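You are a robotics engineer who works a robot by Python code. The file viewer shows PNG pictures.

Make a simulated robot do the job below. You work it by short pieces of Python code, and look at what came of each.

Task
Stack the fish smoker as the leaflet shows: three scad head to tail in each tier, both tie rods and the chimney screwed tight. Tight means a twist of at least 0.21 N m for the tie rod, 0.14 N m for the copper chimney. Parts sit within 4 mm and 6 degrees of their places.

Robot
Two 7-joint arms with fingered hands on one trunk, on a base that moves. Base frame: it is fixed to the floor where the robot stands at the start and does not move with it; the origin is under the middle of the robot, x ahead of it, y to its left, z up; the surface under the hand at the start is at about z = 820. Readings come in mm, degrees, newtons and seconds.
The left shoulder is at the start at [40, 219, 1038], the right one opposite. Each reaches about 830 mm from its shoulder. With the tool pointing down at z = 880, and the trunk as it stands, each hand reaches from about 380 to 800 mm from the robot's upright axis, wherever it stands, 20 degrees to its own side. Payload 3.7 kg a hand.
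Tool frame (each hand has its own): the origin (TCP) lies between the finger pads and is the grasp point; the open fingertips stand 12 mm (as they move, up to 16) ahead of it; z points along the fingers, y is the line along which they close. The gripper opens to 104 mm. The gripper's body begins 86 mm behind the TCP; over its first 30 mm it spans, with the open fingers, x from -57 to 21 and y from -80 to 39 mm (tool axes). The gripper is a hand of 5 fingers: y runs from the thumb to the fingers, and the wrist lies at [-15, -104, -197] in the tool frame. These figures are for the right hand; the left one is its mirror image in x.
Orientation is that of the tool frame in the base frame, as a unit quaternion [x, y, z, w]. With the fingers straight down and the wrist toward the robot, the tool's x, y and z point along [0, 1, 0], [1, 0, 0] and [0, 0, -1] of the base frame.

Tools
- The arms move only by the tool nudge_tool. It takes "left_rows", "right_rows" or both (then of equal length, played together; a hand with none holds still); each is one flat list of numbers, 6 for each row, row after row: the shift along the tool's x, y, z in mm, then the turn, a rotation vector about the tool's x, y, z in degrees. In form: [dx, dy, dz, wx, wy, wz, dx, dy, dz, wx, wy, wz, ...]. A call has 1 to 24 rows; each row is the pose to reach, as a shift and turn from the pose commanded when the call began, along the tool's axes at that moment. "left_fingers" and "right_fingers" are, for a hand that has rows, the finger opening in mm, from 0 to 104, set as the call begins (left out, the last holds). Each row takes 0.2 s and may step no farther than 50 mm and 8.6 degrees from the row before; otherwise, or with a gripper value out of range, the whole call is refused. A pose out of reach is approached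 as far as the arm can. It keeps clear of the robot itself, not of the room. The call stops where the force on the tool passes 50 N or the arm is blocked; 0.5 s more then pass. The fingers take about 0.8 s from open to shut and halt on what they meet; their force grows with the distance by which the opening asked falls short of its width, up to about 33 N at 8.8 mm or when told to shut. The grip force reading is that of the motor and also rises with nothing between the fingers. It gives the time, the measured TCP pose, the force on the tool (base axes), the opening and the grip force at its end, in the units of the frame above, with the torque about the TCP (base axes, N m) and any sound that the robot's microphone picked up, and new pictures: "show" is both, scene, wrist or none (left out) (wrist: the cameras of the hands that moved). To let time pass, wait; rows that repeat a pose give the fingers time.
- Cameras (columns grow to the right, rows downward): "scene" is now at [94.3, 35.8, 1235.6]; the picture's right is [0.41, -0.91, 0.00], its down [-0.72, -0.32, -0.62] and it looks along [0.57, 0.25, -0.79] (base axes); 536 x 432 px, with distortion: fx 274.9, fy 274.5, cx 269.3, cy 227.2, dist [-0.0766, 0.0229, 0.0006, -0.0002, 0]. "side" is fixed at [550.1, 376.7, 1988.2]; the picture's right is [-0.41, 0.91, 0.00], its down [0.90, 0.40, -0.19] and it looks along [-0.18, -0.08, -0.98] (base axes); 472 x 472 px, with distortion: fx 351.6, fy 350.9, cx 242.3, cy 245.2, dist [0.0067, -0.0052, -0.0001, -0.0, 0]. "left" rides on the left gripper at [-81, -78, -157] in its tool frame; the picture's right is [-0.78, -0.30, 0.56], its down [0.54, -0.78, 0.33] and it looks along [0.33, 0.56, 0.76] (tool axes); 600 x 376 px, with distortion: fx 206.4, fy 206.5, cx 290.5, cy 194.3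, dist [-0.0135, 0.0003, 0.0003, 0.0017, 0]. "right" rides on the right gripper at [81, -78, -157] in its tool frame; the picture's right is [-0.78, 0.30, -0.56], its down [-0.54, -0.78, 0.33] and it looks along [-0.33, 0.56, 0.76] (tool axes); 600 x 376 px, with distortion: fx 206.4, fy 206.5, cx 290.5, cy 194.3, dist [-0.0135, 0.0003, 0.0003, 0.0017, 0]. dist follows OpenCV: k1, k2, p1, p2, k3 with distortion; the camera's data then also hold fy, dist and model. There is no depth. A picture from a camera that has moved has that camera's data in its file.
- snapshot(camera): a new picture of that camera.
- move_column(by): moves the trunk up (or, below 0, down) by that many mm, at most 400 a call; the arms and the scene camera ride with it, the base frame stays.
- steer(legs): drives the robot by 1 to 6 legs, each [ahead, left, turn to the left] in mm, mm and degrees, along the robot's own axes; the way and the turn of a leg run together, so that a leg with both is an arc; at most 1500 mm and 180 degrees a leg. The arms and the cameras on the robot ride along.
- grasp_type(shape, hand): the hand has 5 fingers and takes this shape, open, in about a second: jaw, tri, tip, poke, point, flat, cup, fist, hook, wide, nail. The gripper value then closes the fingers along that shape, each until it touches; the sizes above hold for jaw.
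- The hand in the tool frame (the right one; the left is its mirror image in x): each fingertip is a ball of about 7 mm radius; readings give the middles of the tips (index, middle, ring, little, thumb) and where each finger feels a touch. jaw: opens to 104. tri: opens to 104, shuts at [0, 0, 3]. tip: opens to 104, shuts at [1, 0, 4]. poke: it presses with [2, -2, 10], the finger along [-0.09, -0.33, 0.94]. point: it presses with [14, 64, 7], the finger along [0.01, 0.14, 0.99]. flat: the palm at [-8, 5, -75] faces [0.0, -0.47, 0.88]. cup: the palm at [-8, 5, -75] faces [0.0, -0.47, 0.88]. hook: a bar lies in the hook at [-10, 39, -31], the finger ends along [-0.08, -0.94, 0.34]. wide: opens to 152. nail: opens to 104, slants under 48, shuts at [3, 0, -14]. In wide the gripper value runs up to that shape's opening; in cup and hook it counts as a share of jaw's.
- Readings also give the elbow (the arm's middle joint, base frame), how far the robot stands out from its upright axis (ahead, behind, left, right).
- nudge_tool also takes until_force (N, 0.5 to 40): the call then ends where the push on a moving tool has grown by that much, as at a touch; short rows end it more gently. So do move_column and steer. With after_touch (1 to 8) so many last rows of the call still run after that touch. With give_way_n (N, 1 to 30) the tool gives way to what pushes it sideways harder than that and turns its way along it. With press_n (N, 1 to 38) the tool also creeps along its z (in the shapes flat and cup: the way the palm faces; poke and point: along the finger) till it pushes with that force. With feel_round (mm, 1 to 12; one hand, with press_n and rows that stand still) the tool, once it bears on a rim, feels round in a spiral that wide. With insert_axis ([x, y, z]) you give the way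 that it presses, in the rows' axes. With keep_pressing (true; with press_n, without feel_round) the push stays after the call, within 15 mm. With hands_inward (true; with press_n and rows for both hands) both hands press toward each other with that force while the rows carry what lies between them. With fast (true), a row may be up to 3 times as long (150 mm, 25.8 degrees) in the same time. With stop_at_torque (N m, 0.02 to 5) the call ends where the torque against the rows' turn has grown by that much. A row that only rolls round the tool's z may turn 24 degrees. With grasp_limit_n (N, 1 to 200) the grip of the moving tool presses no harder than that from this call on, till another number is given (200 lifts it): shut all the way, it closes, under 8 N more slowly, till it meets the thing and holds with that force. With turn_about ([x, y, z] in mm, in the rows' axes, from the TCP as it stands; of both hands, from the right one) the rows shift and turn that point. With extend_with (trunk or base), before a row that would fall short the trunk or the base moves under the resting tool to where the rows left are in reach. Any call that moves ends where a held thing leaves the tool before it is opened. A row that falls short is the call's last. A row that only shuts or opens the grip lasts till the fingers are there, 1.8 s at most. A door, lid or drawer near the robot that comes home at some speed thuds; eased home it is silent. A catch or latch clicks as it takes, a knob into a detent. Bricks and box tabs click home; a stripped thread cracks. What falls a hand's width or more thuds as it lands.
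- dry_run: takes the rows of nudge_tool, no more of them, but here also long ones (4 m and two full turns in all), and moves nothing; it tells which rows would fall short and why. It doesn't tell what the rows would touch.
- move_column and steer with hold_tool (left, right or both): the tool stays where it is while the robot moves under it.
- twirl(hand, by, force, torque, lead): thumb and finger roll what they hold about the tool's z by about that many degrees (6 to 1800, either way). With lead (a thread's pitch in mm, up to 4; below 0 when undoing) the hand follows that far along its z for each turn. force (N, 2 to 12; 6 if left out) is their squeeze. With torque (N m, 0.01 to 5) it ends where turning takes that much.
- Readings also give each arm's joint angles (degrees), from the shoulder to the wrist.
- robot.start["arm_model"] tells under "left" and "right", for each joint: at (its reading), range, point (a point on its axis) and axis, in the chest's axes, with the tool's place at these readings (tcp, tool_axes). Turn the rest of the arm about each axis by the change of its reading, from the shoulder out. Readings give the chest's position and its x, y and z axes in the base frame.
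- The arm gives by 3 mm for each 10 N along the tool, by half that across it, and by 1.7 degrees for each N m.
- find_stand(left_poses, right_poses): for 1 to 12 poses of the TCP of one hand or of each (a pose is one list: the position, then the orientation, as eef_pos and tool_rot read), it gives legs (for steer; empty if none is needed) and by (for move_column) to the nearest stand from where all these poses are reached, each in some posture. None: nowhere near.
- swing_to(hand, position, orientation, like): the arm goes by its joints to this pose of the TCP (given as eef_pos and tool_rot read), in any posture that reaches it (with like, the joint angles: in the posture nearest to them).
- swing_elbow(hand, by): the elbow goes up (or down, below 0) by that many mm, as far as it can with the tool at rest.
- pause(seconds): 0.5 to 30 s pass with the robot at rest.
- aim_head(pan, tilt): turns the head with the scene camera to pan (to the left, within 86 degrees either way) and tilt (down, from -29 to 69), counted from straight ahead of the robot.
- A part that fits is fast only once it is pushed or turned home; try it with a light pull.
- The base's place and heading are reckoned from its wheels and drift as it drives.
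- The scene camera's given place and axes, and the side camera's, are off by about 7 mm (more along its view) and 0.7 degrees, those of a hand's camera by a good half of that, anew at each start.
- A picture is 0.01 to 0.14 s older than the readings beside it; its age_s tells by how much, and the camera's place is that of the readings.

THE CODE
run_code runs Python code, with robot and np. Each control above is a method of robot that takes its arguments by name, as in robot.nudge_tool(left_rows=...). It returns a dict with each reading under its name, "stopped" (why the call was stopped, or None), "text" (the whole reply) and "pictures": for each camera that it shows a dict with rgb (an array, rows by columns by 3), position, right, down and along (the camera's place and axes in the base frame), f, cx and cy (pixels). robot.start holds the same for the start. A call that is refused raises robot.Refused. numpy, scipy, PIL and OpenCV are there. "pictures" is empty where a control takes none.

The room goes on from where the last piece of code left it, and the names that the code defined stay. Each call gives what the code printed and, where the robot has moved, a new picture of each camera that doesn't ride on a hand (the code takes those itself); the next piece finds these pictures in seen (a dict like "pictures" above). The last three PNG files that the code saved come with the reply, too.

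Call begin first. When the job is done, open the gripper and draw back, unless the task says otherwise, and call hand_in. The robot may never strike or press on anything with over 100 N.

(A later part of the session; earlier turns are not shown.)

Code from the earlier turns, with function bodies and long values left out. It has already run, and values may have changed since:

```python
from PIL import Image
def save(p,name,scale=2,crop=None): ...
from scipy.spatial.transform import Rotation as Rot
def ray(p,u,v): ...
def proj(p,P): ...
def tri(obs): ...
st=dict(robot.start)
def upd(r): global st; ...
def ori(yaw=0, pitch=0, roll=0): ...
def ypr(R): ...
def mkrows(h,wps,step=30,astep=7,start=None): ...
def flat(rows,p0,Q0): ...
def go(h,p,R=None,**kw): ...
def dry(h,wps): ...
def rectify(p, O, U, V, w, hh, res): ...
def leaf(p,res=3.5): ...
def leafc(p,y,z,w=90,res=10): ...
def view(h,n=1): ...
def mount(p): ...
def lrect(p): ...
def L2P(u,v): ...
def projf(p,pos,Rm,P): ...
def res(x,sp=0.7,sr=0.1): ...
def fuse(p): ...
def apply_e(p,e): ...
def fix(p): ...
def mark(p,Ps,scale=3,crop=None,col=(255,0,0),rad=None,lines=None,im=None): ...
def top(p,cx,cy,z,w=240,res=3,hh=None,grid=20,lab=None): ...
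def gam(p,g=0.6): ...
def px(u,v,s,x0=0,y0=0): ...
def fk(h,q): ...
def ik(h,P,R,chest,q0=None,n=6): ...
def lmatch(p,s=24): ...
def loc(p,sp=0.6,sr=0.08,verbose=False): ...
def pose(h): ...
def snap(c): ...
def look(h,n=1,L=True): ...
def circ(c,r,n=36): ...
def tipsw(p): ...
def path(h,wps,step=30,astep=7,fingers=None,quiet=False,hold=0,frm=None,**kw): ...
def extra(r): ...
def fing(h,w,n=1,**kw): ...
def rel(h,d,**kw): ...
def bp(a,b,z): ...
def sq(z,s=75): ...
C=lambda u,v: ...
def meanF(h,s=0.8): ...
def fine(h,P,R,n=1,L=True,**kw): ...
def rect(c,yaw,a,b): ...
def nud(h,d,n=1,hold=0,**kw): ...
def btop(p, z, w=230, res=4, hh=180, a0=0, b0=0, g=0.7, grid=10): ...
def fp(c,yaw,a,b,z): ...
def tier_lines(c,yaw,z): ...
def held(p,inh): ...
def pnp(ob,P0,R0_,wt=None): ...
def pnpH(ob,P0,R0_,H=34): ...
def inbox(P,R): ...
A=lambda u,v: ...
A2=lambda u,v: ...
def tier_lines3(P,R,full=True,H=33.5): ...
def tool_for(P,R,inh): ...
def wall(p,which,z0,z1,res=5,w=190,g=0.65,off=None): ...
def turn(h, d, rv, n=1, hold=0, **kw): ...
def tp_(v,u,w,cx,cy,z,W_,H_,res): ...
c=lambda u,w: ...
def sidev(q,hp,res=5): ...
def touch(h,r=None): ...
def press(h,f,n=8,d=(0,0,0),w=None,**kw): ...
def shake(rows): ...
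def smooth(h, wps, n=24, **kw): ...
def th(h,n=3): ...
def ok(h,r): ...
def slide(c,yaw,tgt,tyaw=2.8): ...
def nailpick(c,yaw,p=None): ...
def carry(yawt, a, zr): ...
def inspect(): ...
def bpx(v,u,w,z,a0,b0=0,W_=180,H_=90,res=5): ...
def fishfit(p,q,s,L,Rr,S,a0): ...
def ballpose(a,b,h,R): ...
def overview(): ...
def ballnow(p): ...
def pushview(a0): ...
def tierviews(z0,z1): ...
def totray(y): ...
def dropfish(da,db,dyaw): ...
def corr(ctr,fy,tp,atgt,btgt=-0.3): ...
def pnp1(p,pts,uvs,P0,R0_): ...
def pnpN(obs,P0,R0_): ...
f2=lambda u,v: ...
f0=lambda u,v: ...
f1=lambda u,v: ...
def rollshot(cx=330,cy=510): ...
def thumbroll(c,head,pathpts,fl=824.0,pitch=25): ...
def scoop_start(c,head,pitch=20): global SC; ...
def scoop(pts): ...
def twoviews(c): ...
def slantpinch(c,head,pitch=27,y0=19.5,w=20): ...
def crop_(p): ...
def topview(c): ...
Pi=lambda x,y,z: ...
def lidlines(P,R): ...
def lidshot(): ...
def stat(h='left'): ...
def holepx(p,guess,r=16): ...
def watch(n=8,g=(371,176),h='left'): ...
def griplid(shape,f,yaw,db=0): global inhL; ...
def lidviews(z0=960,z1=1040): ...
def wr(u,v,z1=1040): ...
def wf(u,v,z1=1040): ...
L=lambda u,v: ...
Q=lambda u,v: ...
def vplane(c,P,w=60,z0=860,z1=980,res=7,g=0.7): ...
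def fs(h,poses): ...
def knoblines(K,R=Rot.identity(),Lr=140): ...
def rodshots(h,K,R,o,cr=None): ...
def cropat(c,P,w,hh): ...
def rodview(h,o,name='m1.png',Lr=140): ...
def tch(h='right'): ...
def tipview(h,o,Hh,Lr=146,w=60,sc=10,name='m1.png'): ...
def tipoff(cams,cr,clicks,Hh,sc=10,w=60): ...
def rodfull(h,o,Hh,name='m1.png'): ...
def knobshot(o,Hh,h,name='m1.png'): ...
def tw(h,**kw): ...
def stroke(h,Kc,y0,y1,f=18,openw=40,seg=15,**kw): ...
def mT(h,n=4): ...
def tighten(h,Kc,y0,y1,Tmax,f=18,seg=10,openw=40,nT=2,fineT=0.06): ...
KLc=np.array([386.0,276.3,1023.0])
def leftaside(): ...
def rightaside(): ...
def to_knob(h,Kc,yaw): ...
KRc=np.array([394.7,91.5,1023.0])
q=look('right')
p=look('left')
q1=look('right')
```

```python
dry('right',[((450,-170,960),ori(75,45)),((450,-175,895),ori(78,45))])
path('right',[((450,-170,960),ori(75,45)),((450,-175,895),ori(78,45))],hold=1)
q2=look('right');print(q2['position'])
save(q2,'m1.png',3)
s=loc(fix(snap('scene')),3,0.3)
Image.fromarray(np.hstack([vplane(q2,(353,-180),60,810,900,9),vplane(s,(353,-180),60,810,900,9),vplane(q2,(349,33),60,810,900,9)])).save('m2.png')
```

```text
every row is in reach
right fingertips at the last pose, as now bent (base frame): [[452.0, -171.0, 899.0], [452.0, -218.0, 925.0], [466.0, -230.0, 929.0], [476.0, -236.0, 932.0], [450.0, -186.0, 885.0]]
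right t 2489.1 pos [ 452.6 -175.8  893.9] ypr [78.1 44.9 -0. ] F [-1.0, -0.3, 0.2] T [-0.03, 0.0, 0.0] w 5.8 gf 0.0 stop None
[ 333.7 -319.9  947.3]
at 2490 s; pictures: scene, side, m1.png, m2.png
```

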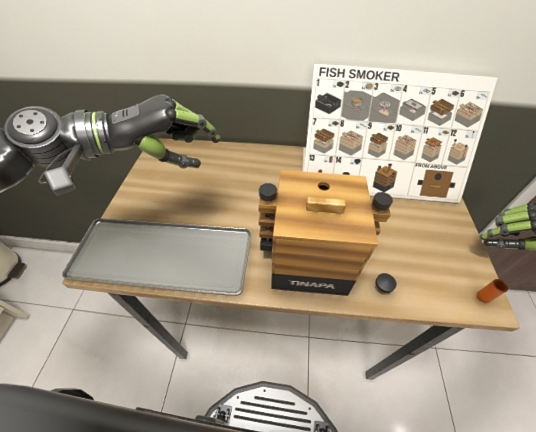

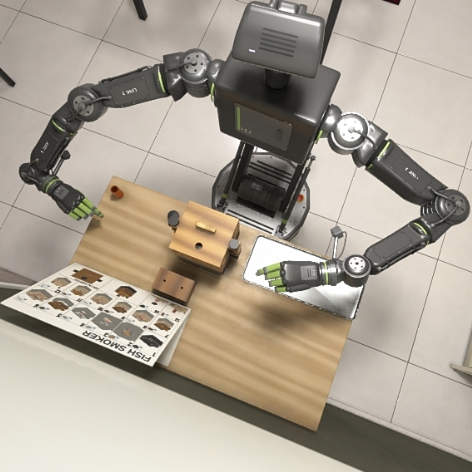

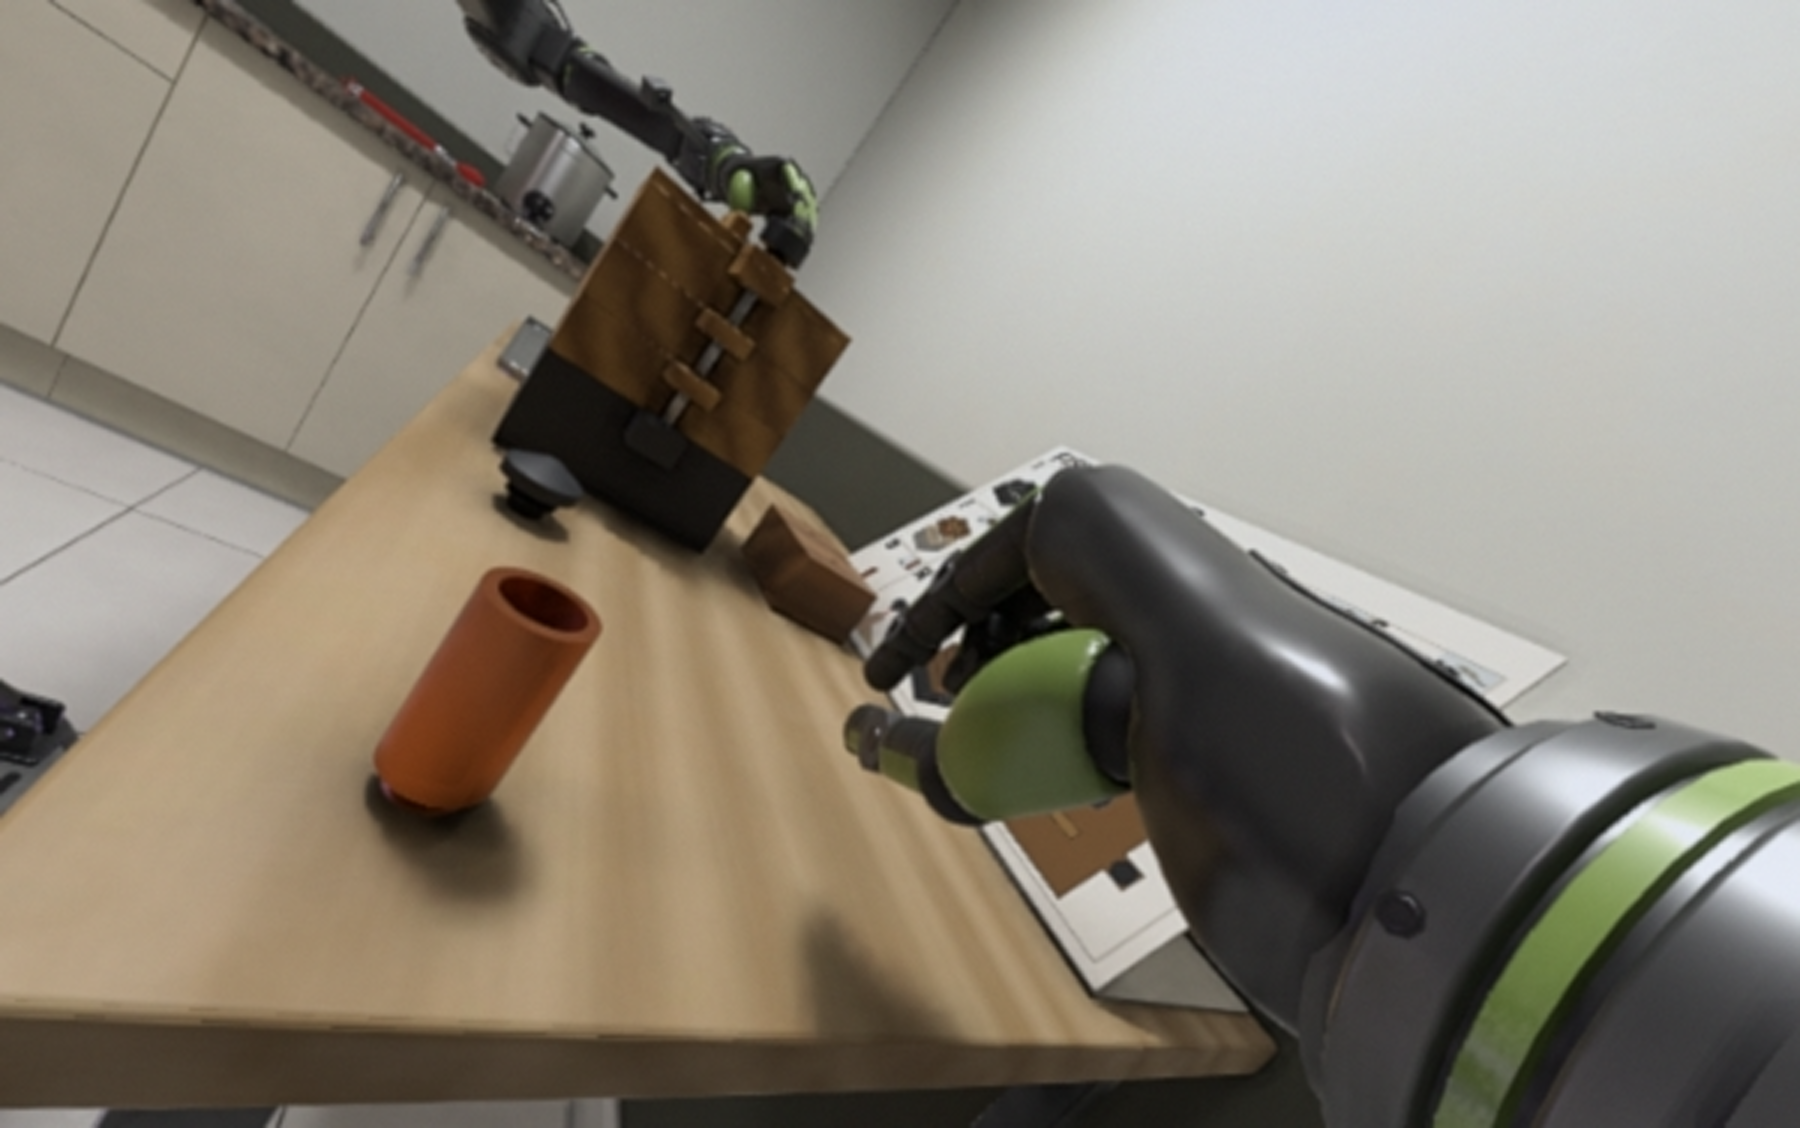

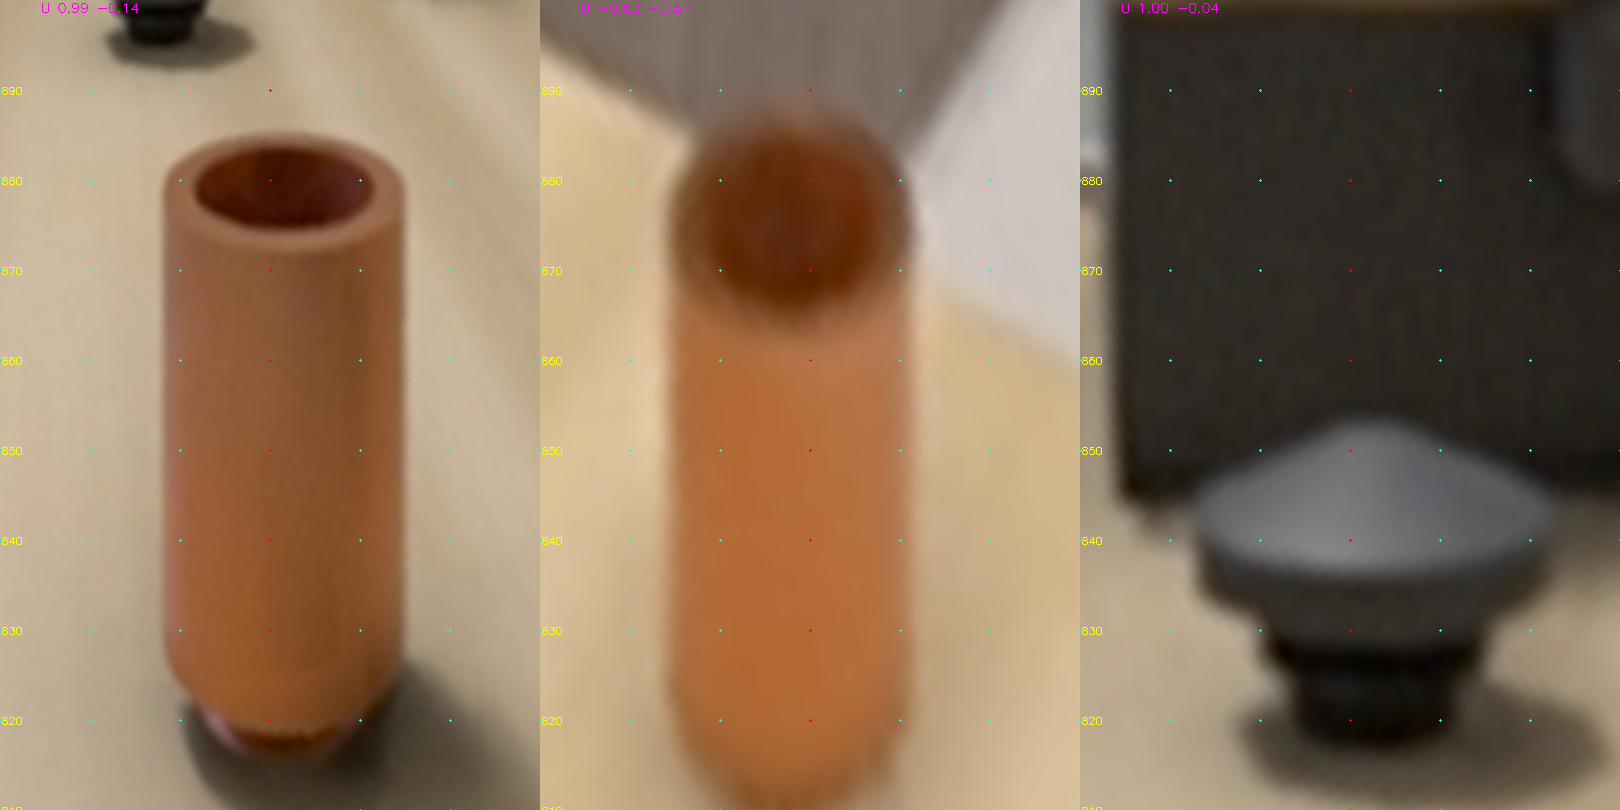

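```python
def vpt(c,P,u,v,w=60,z1=900,res=9):
    d=np.array(P[:2])-c['position'][:2];d/=np.linalg.norm(d);U=np.array([d[1],-d[0],0])
    X=np.array([P[0],P[1],z1])+U*(u/res-w/2)-[0,0,v/res];return (c,*proj(c,X)[0])
print(tri([vpt(q2,(353,-180),284,188),vpt(s,(353,-180),790-540,222)]))
CH=tri([vpt(q2,(353,-180),284,188),vpt(s,(353,-180),790-540,222)])[0]
path('right',[((450,-175,970),ori(78,45)),((400,-178,970),ori(30,15)),((355,-179,950),ori(0))],hold=1)
upd(robot.grasp_type(shape='tri',hand='right'));fing('right',48)
q=fine('right',[CH[0],CH[1],905],ori(0));s=loc(fix(snap('scene')),3,0.3)
def chimlines(T,R=Rot.identity()):
    return [T+R.apply(circ([0,0,0],13.2)),T+R.apply(circ([0,0,0],10)),T+R.apply(circ([0,0,-49],13.2)),T+R.apply(circ([0,0,-56],9.5))]
Image.fromarray(np.hstack([mark(q,tipsw(q)[[0,1,4]],scale=6,crop=cropat(q,CH,130,130),rad=7,lines=chimlines(CH)),mark(s,tipsw(q)[[0,1,4]],scale=10,crop=cropat(s,CH,78,78),rad=7,lines=chimlines(CH))])).save('m1.png')
```

```text
(array([ 354.4, -177.2,  877.3]), array([0.7, 0.7]))
right t 2495.8 pos [ 352.8 -179.7  950.9] ypr [-0.2 -0.1 -0.1] F [0.2, 0.4, 0.9] T [-0.01, 0.04, -0.04] w 5.8 gf 0.1 stop None
right t 2498.4 pos [ 353.  -179.6  951. ] ypr [-0.2 -0.1 -0.1] F [0.5, 1.2, -0.3] T [-0.01, -0.05, 0.0] w 46.2 gf 0.1 stop None
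   > left_mean force: [0.01, 0.21, 0.17]
   > right_mean force: [0.17, -0.26, -0.12]
at [ 354.5 -177.   905.8] [0.2 0.1 0.1]
at 2500 s; pictures: scene, side, m1.png
```

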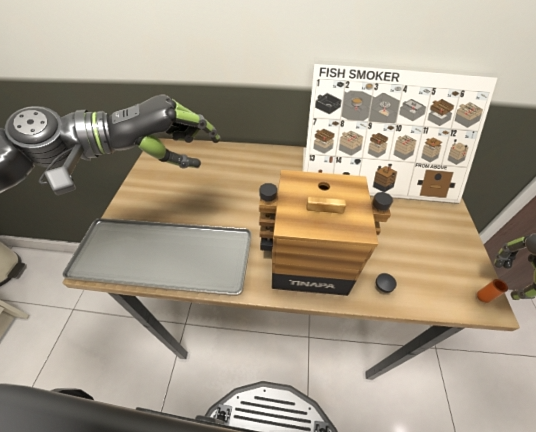

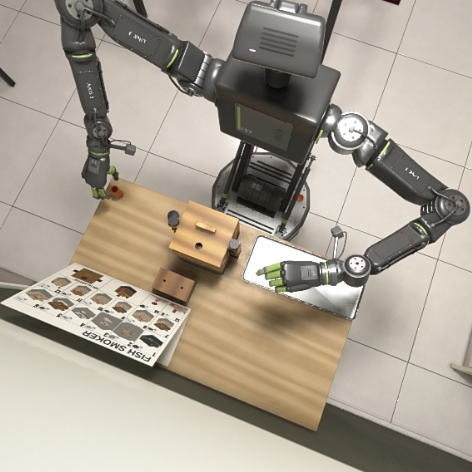

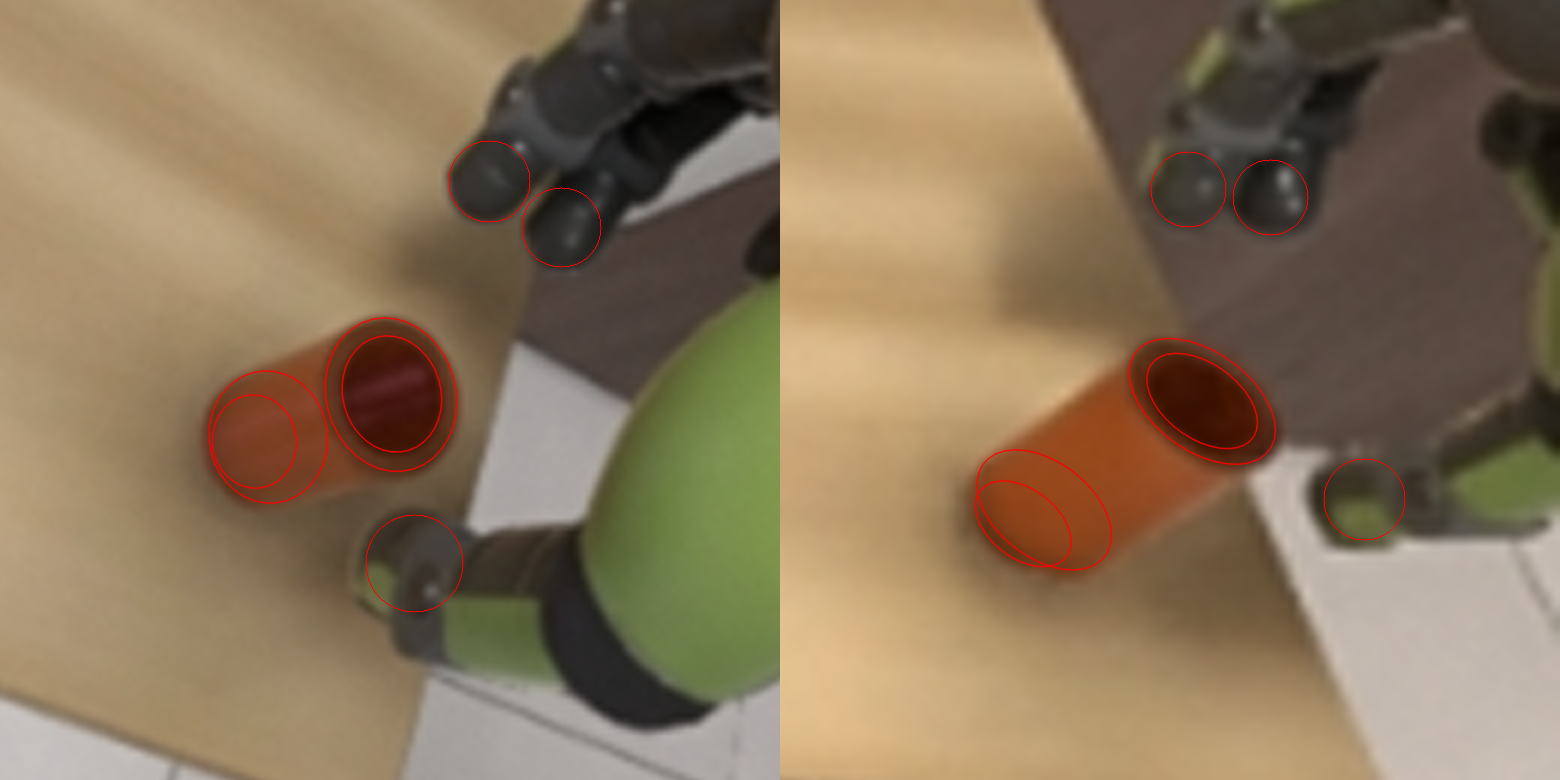

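```python
go('right',[CH[0]-0.7,CH[1],861.5],ori(0),frm=q,step=9,hold=1)
q=look('right');print(q['tp'])
if np.linalg.norm(q['tp'][:2]-(CH[:2]-[0.7,0]))>0.8: go('right',[CH[0]-0.7,CH[1],861.5],ori(0),frm=q,hold=1)
fing('right',32,2)
fing('right',0,4,grasp_limit_n=7);fing('right',0,3,grasp_limit_n=14);tch()
q=look('right');inhC=(q['tR'].inv().apply(CH-q['tp']),q['tR'].inv());print(inhC[0])
def chimshot(h='right'):
    q=look(h);T,R=held(q,inhC);return mark(q,[],scale=6,crop=cropat(q,q['tp'],110,110),lines=chimlines(T,R))
ims=[chimshot()]
nud('right',[0,0,6],n=3,hold=1);tch();ims.append(chimshot())
nud('right',[60,70,0],n=19,hold=1);tch();ims.append(chimshot())
Image.fromarray(np.hstack(ims)).save('m1.png')
```

```text
right t 2501.8 pos [ 353.6 -177.8  861. ] ypr [-0.3 -0.   0. ] F [-0.7, 0.6, 0.1] T [-0.02, 0.0, 0.02] w 46.6 gf 0.0 stop None
[ 353.9 -176.8  861.2]
right t 2503.5 pos [ 353.6 -177.7  861.5] ypr [-0.3 -0.   0. ] F [0.2, 1.0, 0.4] T [-0.02, -0.02, -0.01] w 30.4 gf 0.0 stop None
   > left_mean force: [0.17, -0.14, -0.15]
   > right_mean force: [-0.03, 0.1, 0.4]
right t 2505.0 pos [ 353.6 -177.7  861.2] ypr [-0.3 -0.   0. ] F [0.2, 0.4, 0.2] T [-0.03, -0.02, 0.02] w 21.6 gf 7.0 stop None
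   > left_mean force: [0.0, 0.18, -0.05]
   > right_mean force: [0.04, 0.0, -0.01]
   > right_touch: [[7.0, 12.0, 3.7], [-5.7, 11.9, 3.6], -, -, [0.5, -14.2, 3.2]]
right t 2505.8 pos [ 353.6 -177.7  861.3] ypr [-0.3 -0.   0. ] F [-0.1, -0.1, 0.2] T [0.0, 0.01, -0.01] w 19.6 gf 14.1 stop None
   > left_mean force: [0.21, 0.15, 0.17]
   > right_mean force: [0.12, -0.14, -0.1]
   > right_touch: [[7.1, 12.0, 3.6], [-5.9, 10.5, 4.0], -, -, [1.3, -13.8, 3.2]]
2505.8 [ 353.6 -177.7  861.3] 19.6 14.1 [[7.1, 12.0, 3.6], [-5.9, 10.5, 4.0], [1.3, -13.8, 3.2]] [-0.1, -0.1, 0.2]
[ -0.3   0.5 -16.2]
2507.9 [ 354.8 -178.7  866.5] 19.6 14.0 [[6.9, 12.4, 3.8], [-6.8, 11.7, 3.7], [1.2, -13.4, 3.2]] [-0.2, 0.8, -0.5]
2512.9 [ 414.5 -108.3  867.3] 19.0 14.2 [[7.4, 13.2, 4.0], [-6.5, 12.4, 4.2], [0.8, -12.9, 3.1]] [-0.7, -0.6, 0.2]
at 2513 s; pictures: scene, side, m1.png
```

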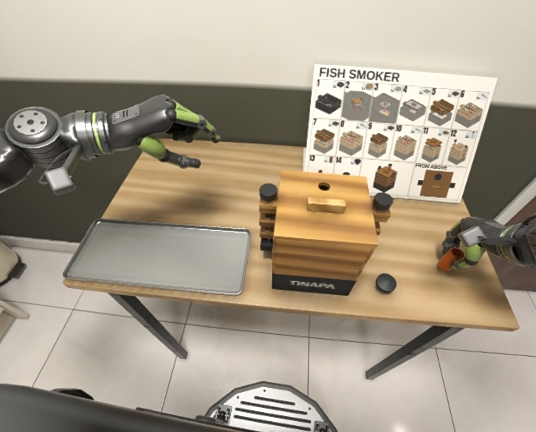

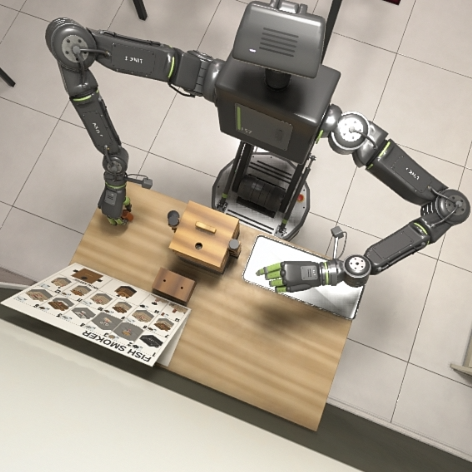

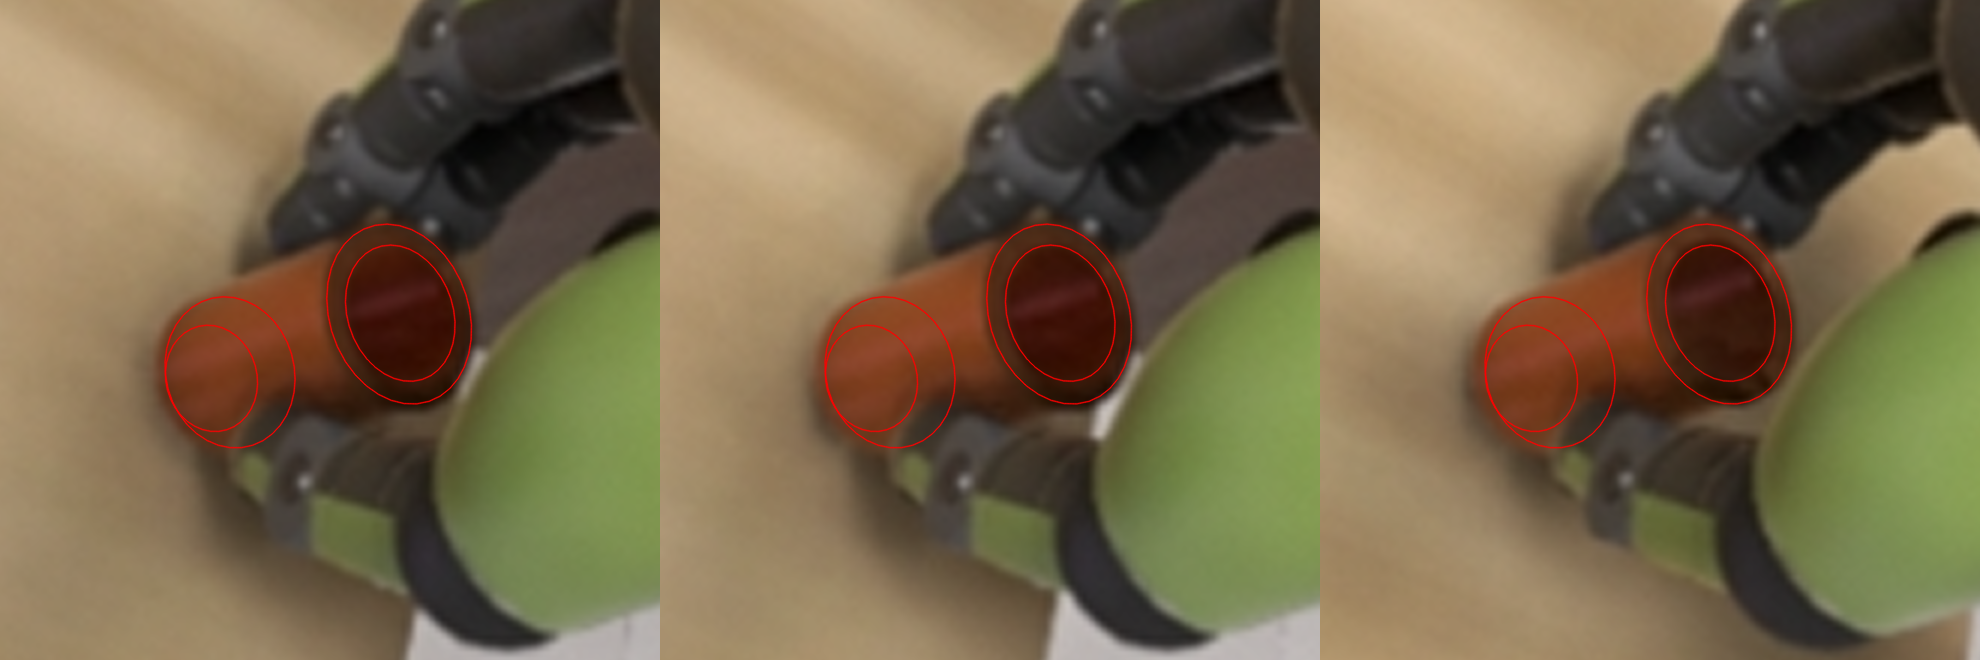

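```python
go('left',(540,310,1040),ori(-80,48),fingers=5,step=15,hold=1);tch()
HC=bp(39.5,-0.5,1005.5)
dry('right',[((450,-70,970),ori(0)),((450,-60,1078),ori(0)),(HC+[0,0,72],ori(0)),(HC+[0,0,30],ori(0))])
r=nud('right',[35,30,0],n=10);ims=[]
for k in range(3):
    r=nud('right',[0,3,70],n=14,hold=1);tch();ims.append(chimshot())
    t=r.get('right_touch')
    if r['stopped'] or t is None or t[0] is None or t[1] is None or abs(t[4][0])>3.5: break
Image.fromarray(np.hstack(ims)).save('m1.png')
p=look('left');s=loc(fix(snap('scene')),3,0.3)
Image.fromarray(np.hstack([btop(s,1005.5,100,6,100,40,0),btop(p,1005.5,100,6,100,40,0)])).save('m2.png')
```

```text
left t 2516.2 pos [ 538.5  311.3 1041.3] ypr [-79.8  47.5  -0.2] F [-0.5, -0.5, 0.4] T [0.01, 0.0, -0.02] w 5.7 gf 0.1 stop None
   > right_touch: [[6.3, 12.5, 3.9], [-6.6, 11.4, 3.8], -, -, [2.0, -13.7, 2.5]]
2516.2 [ 414.4 -107.3  866. ] 17.6 14.4 [[6.3, 12.5, 3.9], [-6.6, 11.4, 3.8], [2.0, -13.7, 2.5]] [-0.1, -0.4, -0.3]
right hand would fall short: row 3, 4 (row 3: joint 2 at its end (1 is at the shoulder); short by 42.0 mm and 0.0 degrees; another posture of the arm reaches the last pose; with extend_with the robot looks for a place from which the rows are in reach)
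right fingertips at the last pose, as now bent (base frame): [[445.0, 189.0, 1032.0], [443.0, 171.0, 1033.0], [424.0, 155.0, 1103.0], [424.0, 143.0, 1107.0], [409.0, 181.0, 1033.0]]
2521.9 [449.5 -76.8 936.6] 18.5 13.4 [[7.1, 12.1, 4.2], [-6.7, 11.3, 4.0], [1.5, -13.3, 3.3]] [0.7, 0.4, -0.7]
2525.8 [ 448.7  -72.6 1007.1] 18.5 13.8 [[7.5, 13.2, 4.7], [-7.0, 11.5, 3.3], [1.5, -13.7, 3.5]] [-0.7, -0.2, -0.4]
2529.6 [ 448.8  -67.4 1077.8] 17.9 14.1 [[7.4, 11.7, 4.7], [-6.8, 11.0, 3.9], [1.4, -14.7, 3.2]] [0.3, -1.5, 0.2]
at 2531 s; pictures: scene, side, m1.png, m2.png
```

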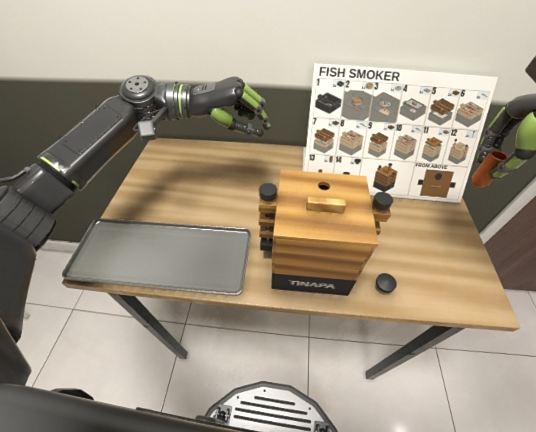

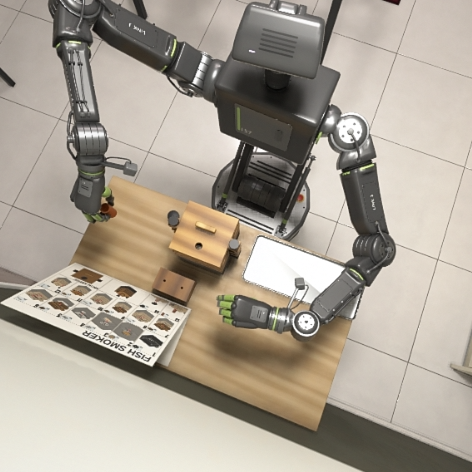

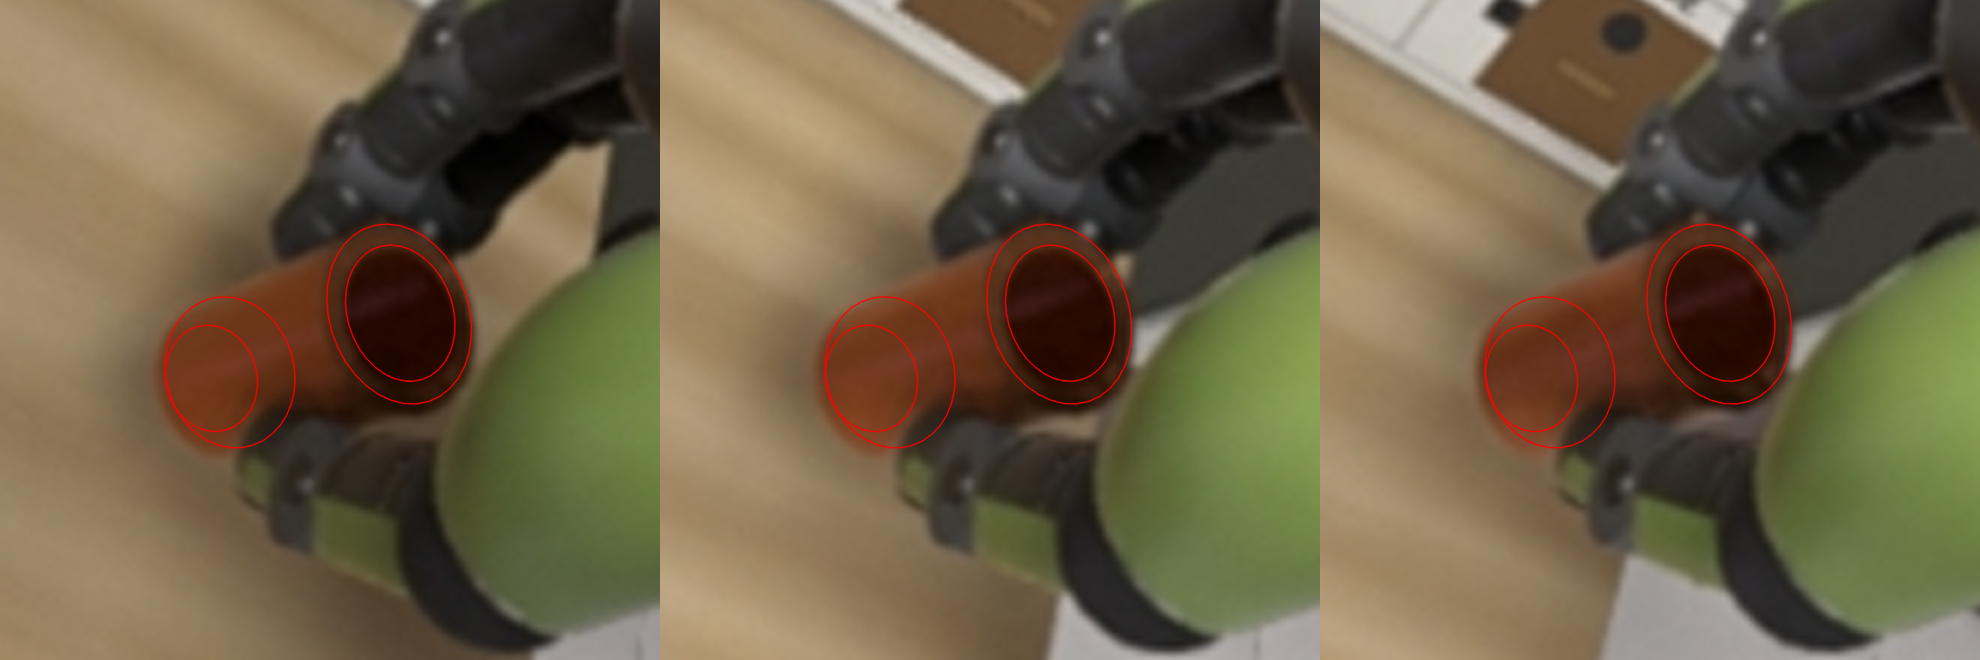

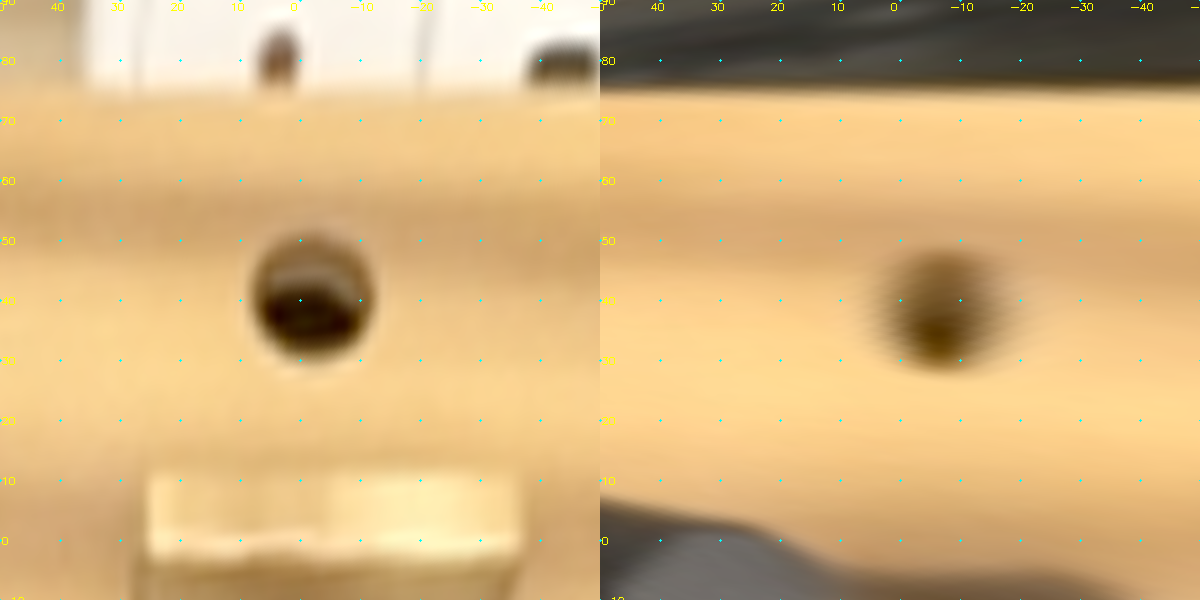

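```python
print(st['right_joint angles'],st['right_elbow'],st['chest position'])
for y in (0,20,40,60):
    print(y);dry('right',[((445,40,1078),ori(y/2)),((440,120,1078),ori(y*0.8)),(HC+[0,0,72],ori(y)),(HC+[0,0,30],ori(y))])
print([ (j['range']) for j in robot.start['arm_model']['right']['joints']] if 'joints' in robot.start['arm_model']['right'] else robot.start['arm_model']['right'])
```

```text
[-17.3, 132.4, 23.6, 112.9, 100.7, -47.2, 47.4] [91.4, -233.2, 1336.2] [-27.6, 213.5, 1130.5]
0
right hand would fall short: row 3, 4 (row 3: joint 1, 2 at its end (1 is at the shoulder); short by 41.0 mm and 0.0 degrees; another posture of the arm reaches the last pose; with extend_with the robot looks for a place from which the rows are in reach)
right fingertips at the last pose, as now bent (base frame): [[445.0, 188.0, 1031.0], [444.0, 170.0, 1031.0], [425.0, 154.0, 1101.0], [424.0, 142.0, 1105.0], [410.0, 179.0, 1032.0]]
20
right hand would fall short: row 3, 4 (row 3: joint 2 at its end (1 is at the shoulder); short by 10.0 mm and 1.0 degrees; another posture of the arm reaches the last pose; with extend_with the robot looks for a place from which the rows are in reach)
right fingertips at the last pose, as now bent (base frame): [[441.0, 193.0, 1031.0], [446.0, 176.0, 1031.0], [434.0, 154.0, 1101.0], [437.0, 143.0, 1105.0], [411.0, 173.0, 1032.0]]
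40
every row is in reach
right fingertips at the last pose, as now bent (base frame): [[435.0, 196.0, 1031.0], [446.0, 182.0, 1031.0], [442.0, 158.0, 1101.0], [449.0, 148.0, 1105.0], [414.0, 167.0, 1032.0]]
60
every row is in reach
right fingertips at the last pose, as now bent (base frame): [[429.0, 198.0, 1031.0], [444.0, 188.0, 1031.0], [449.0, 163.0, 1101.0], [458.0, 157.0, 1105.0], [419.0, 163.0, 1032.0]]
{'at': [104.53, 9.41, -62.95, 100.36, 70.28, -115.16, 81.19], 'range': [[-66.0, 170.0], [-23.0, 147.0], [-147.0, 147.0], [2.0, 144.0], [-164.0, 164.0], [-115.0, 115.0], [-172.0, 172.0]], 'point': [[39.3, -153.0, 0.3], [39.3, -221.5, 0.1], [130.1, -237.1, 23.7], [342.7, -256.0, 88.3], [347.9, -172.4, 134.8], [318.9, 5.4, 219.7], [352.0, 5.5, 175.8]], 'axis': [[0.0, -1.0, -0.0023], [0.2516, 0.0022, -0.9678], [0.9548, -0.164, 0.2478], [-0.296, -0.4505, 0.8423], [-0.1457, 0.8928, 0.4263], [0.7888, -0.1553, 0.5947], [0.6024, 0.0032, -0.7982]], 'slides': [False, False, False, False, False, False, False], 'tcp': [423.5, 21.1, 22.6], 'tool_axes': [[-0.0003, 1.0, 0.0038], [1.0, 0.0002, 0.0008], [0.0008, 0.0038, -1.0]]}
at 2531 s; pictures: scene, side
```

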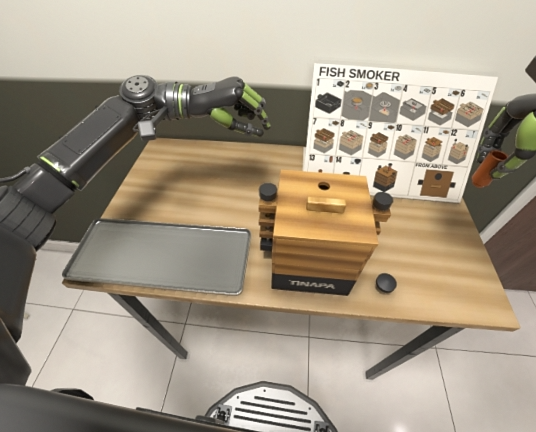

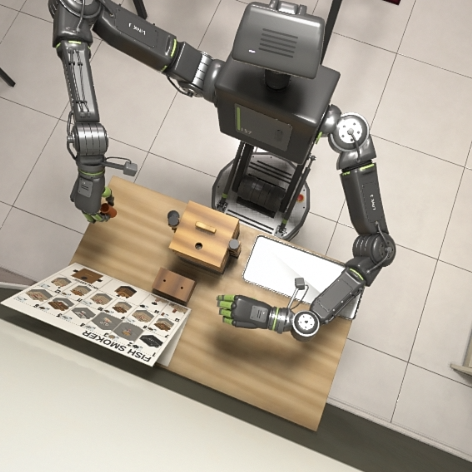

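```python
ims=[]
for P,y in (((448,20,1078),28),((442,110,1078),50),(HC+[0,0,70],60)):
    r=go('right',P,ori(y),step=4.6,astep=1.5,hold=1,quiet=True);tch();print(st['right_joint angles']);ims.append(chimshot())
    t=r.get('right_touch')
    if r['stopped'] or t is None or t[0] is None or t[1] is None or abs(t[4][0])>3.8: break
Image.fromarray(np.hstack(ims)).save('m1.png')
```

```text
> right_touch: [[6.9, 12.1, 3.8], [-5.6, 11.2, 3.8], -, -, [1.5, -14.1, 2.9]]
2534.9 [ 447.1   18.7 1077.5] 17.4 13.5 [[6.9, 12.1, 3.8], [-5.6, 11.2, 3.8], [1.5, -14.1, 2.9]] [-0.1, -0.7, 0.0]
[-28.9, 133.0, 38.6, 110.3, 113.3, -43.9, 19.4]
   > right_touch: [[6.7, 11.7, 4.4], [-5.6, 11.0, 4.7], -, -, [0.7, -13.3, 2.8]]
2539.8 [ 441.9  110.7 1077.4] 16.8 13.9 [[6.7, 11.7, 4.4], [-5.6, 11.0, 4.7], [0.7, -13.3, 2.8]] [-0.4, -0.2, -0.3]
[-40.9, 139.8, 52.7, 105.5, 123.9, -43.5, 0.4]
   > right_touch: [[7.0, 12.0, 4.1], [-5.6, 10.5, 4.3], -, -, [1.4, -13.2, 3.2]]
2544.0 [ 431.6  185.5 1076. ] 16.8 14.2 [[7.0, 12.0, 4.1], [-5.6, 10.5, 4.3], [1.4, -13.2, 3.2]] [-0.1, 0.1, 0.6]
[-49.9, 147.0, 64.9, 102.7, 120.9, -45.6, 0.7]
at 2544 s; pictures: scene, side, m1.png
```

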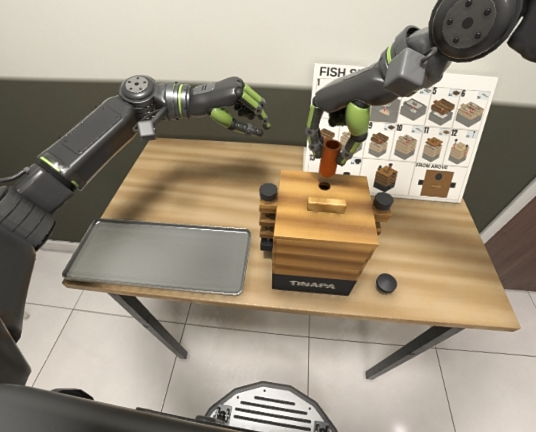

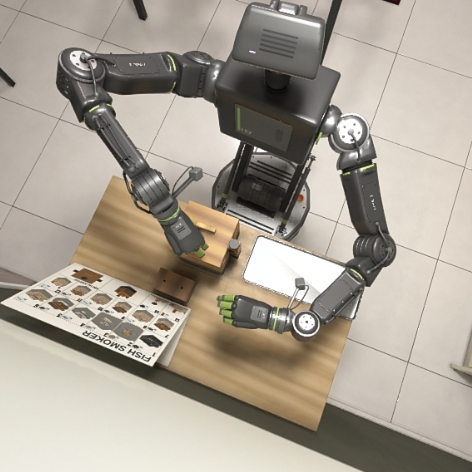

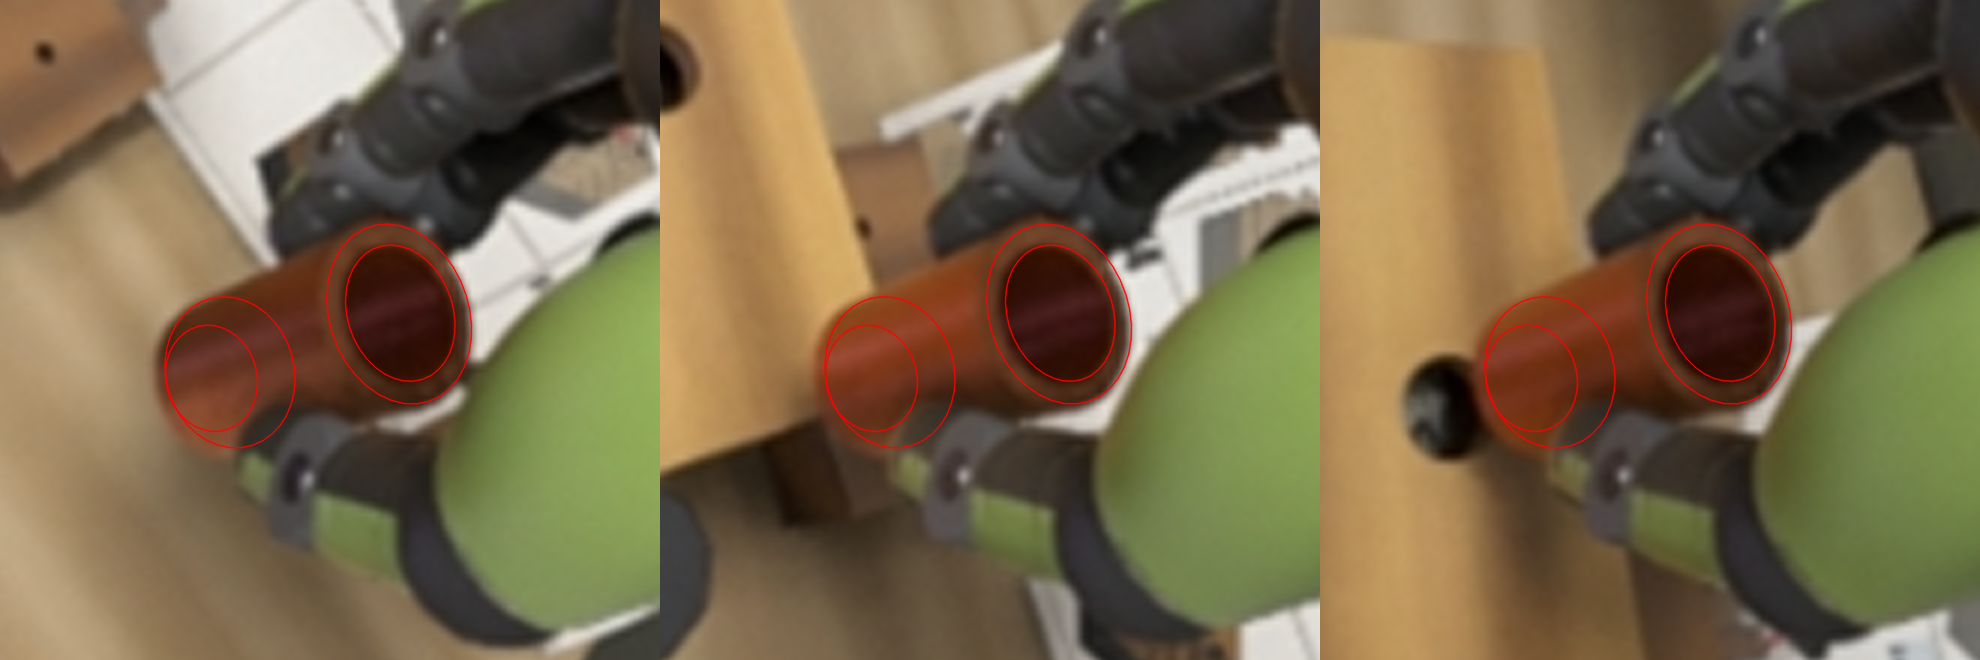

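```python
HC=bp(39.8,-1.3,1005.5)
q=look('right');T,R=held(q,inhC);print(T-HC)
d=HC+[0,0,56+6]-T
go('right',q['tp']+d,ori(72),frm=q,step=3,astep=1.5,hold=1,until_force=3);print(st['right_joint angles'])
def chview(name='m1.png',z0=990,z1=1075):
    p=look('left');q=look('right');s=loc(fix(snap('scene')),3,0.3)
    Image.fromarray(np.hstack([vplane(p,HC,60,z0,z1,11),vplane(s,HC,60,z0,z1,11),vplane(q,HC,60,z0,z1,11)])).save(name);print(q['tp'],ypr(q['tR']));return p,q,s
p,q,s=chview()
```

```text
[ 1.5  1.2 86. ]
right t 2547.3 pos [ 429.7  185.2 1052.3] ypr [72.2 -0.1 -0. ] F [-0.4, -0.2, -0.5] T [0.01, 0.02, 0.01] w 17.6 gf 14.0 stop None
   > right_touch: [[7.3, 12.7, 4.0], [-6.1, 11.4, 4.9], -, -, [1.8, -13.0, 2.3]]
[-57.9, 145.8, 69.5, 99.8, 125.4, -48.9, -16.7]
[ 429.3  185.6 1051.8] [72.1 -0.1  0. ]
at 2548 s; pictures: scene, side, m1.png
```

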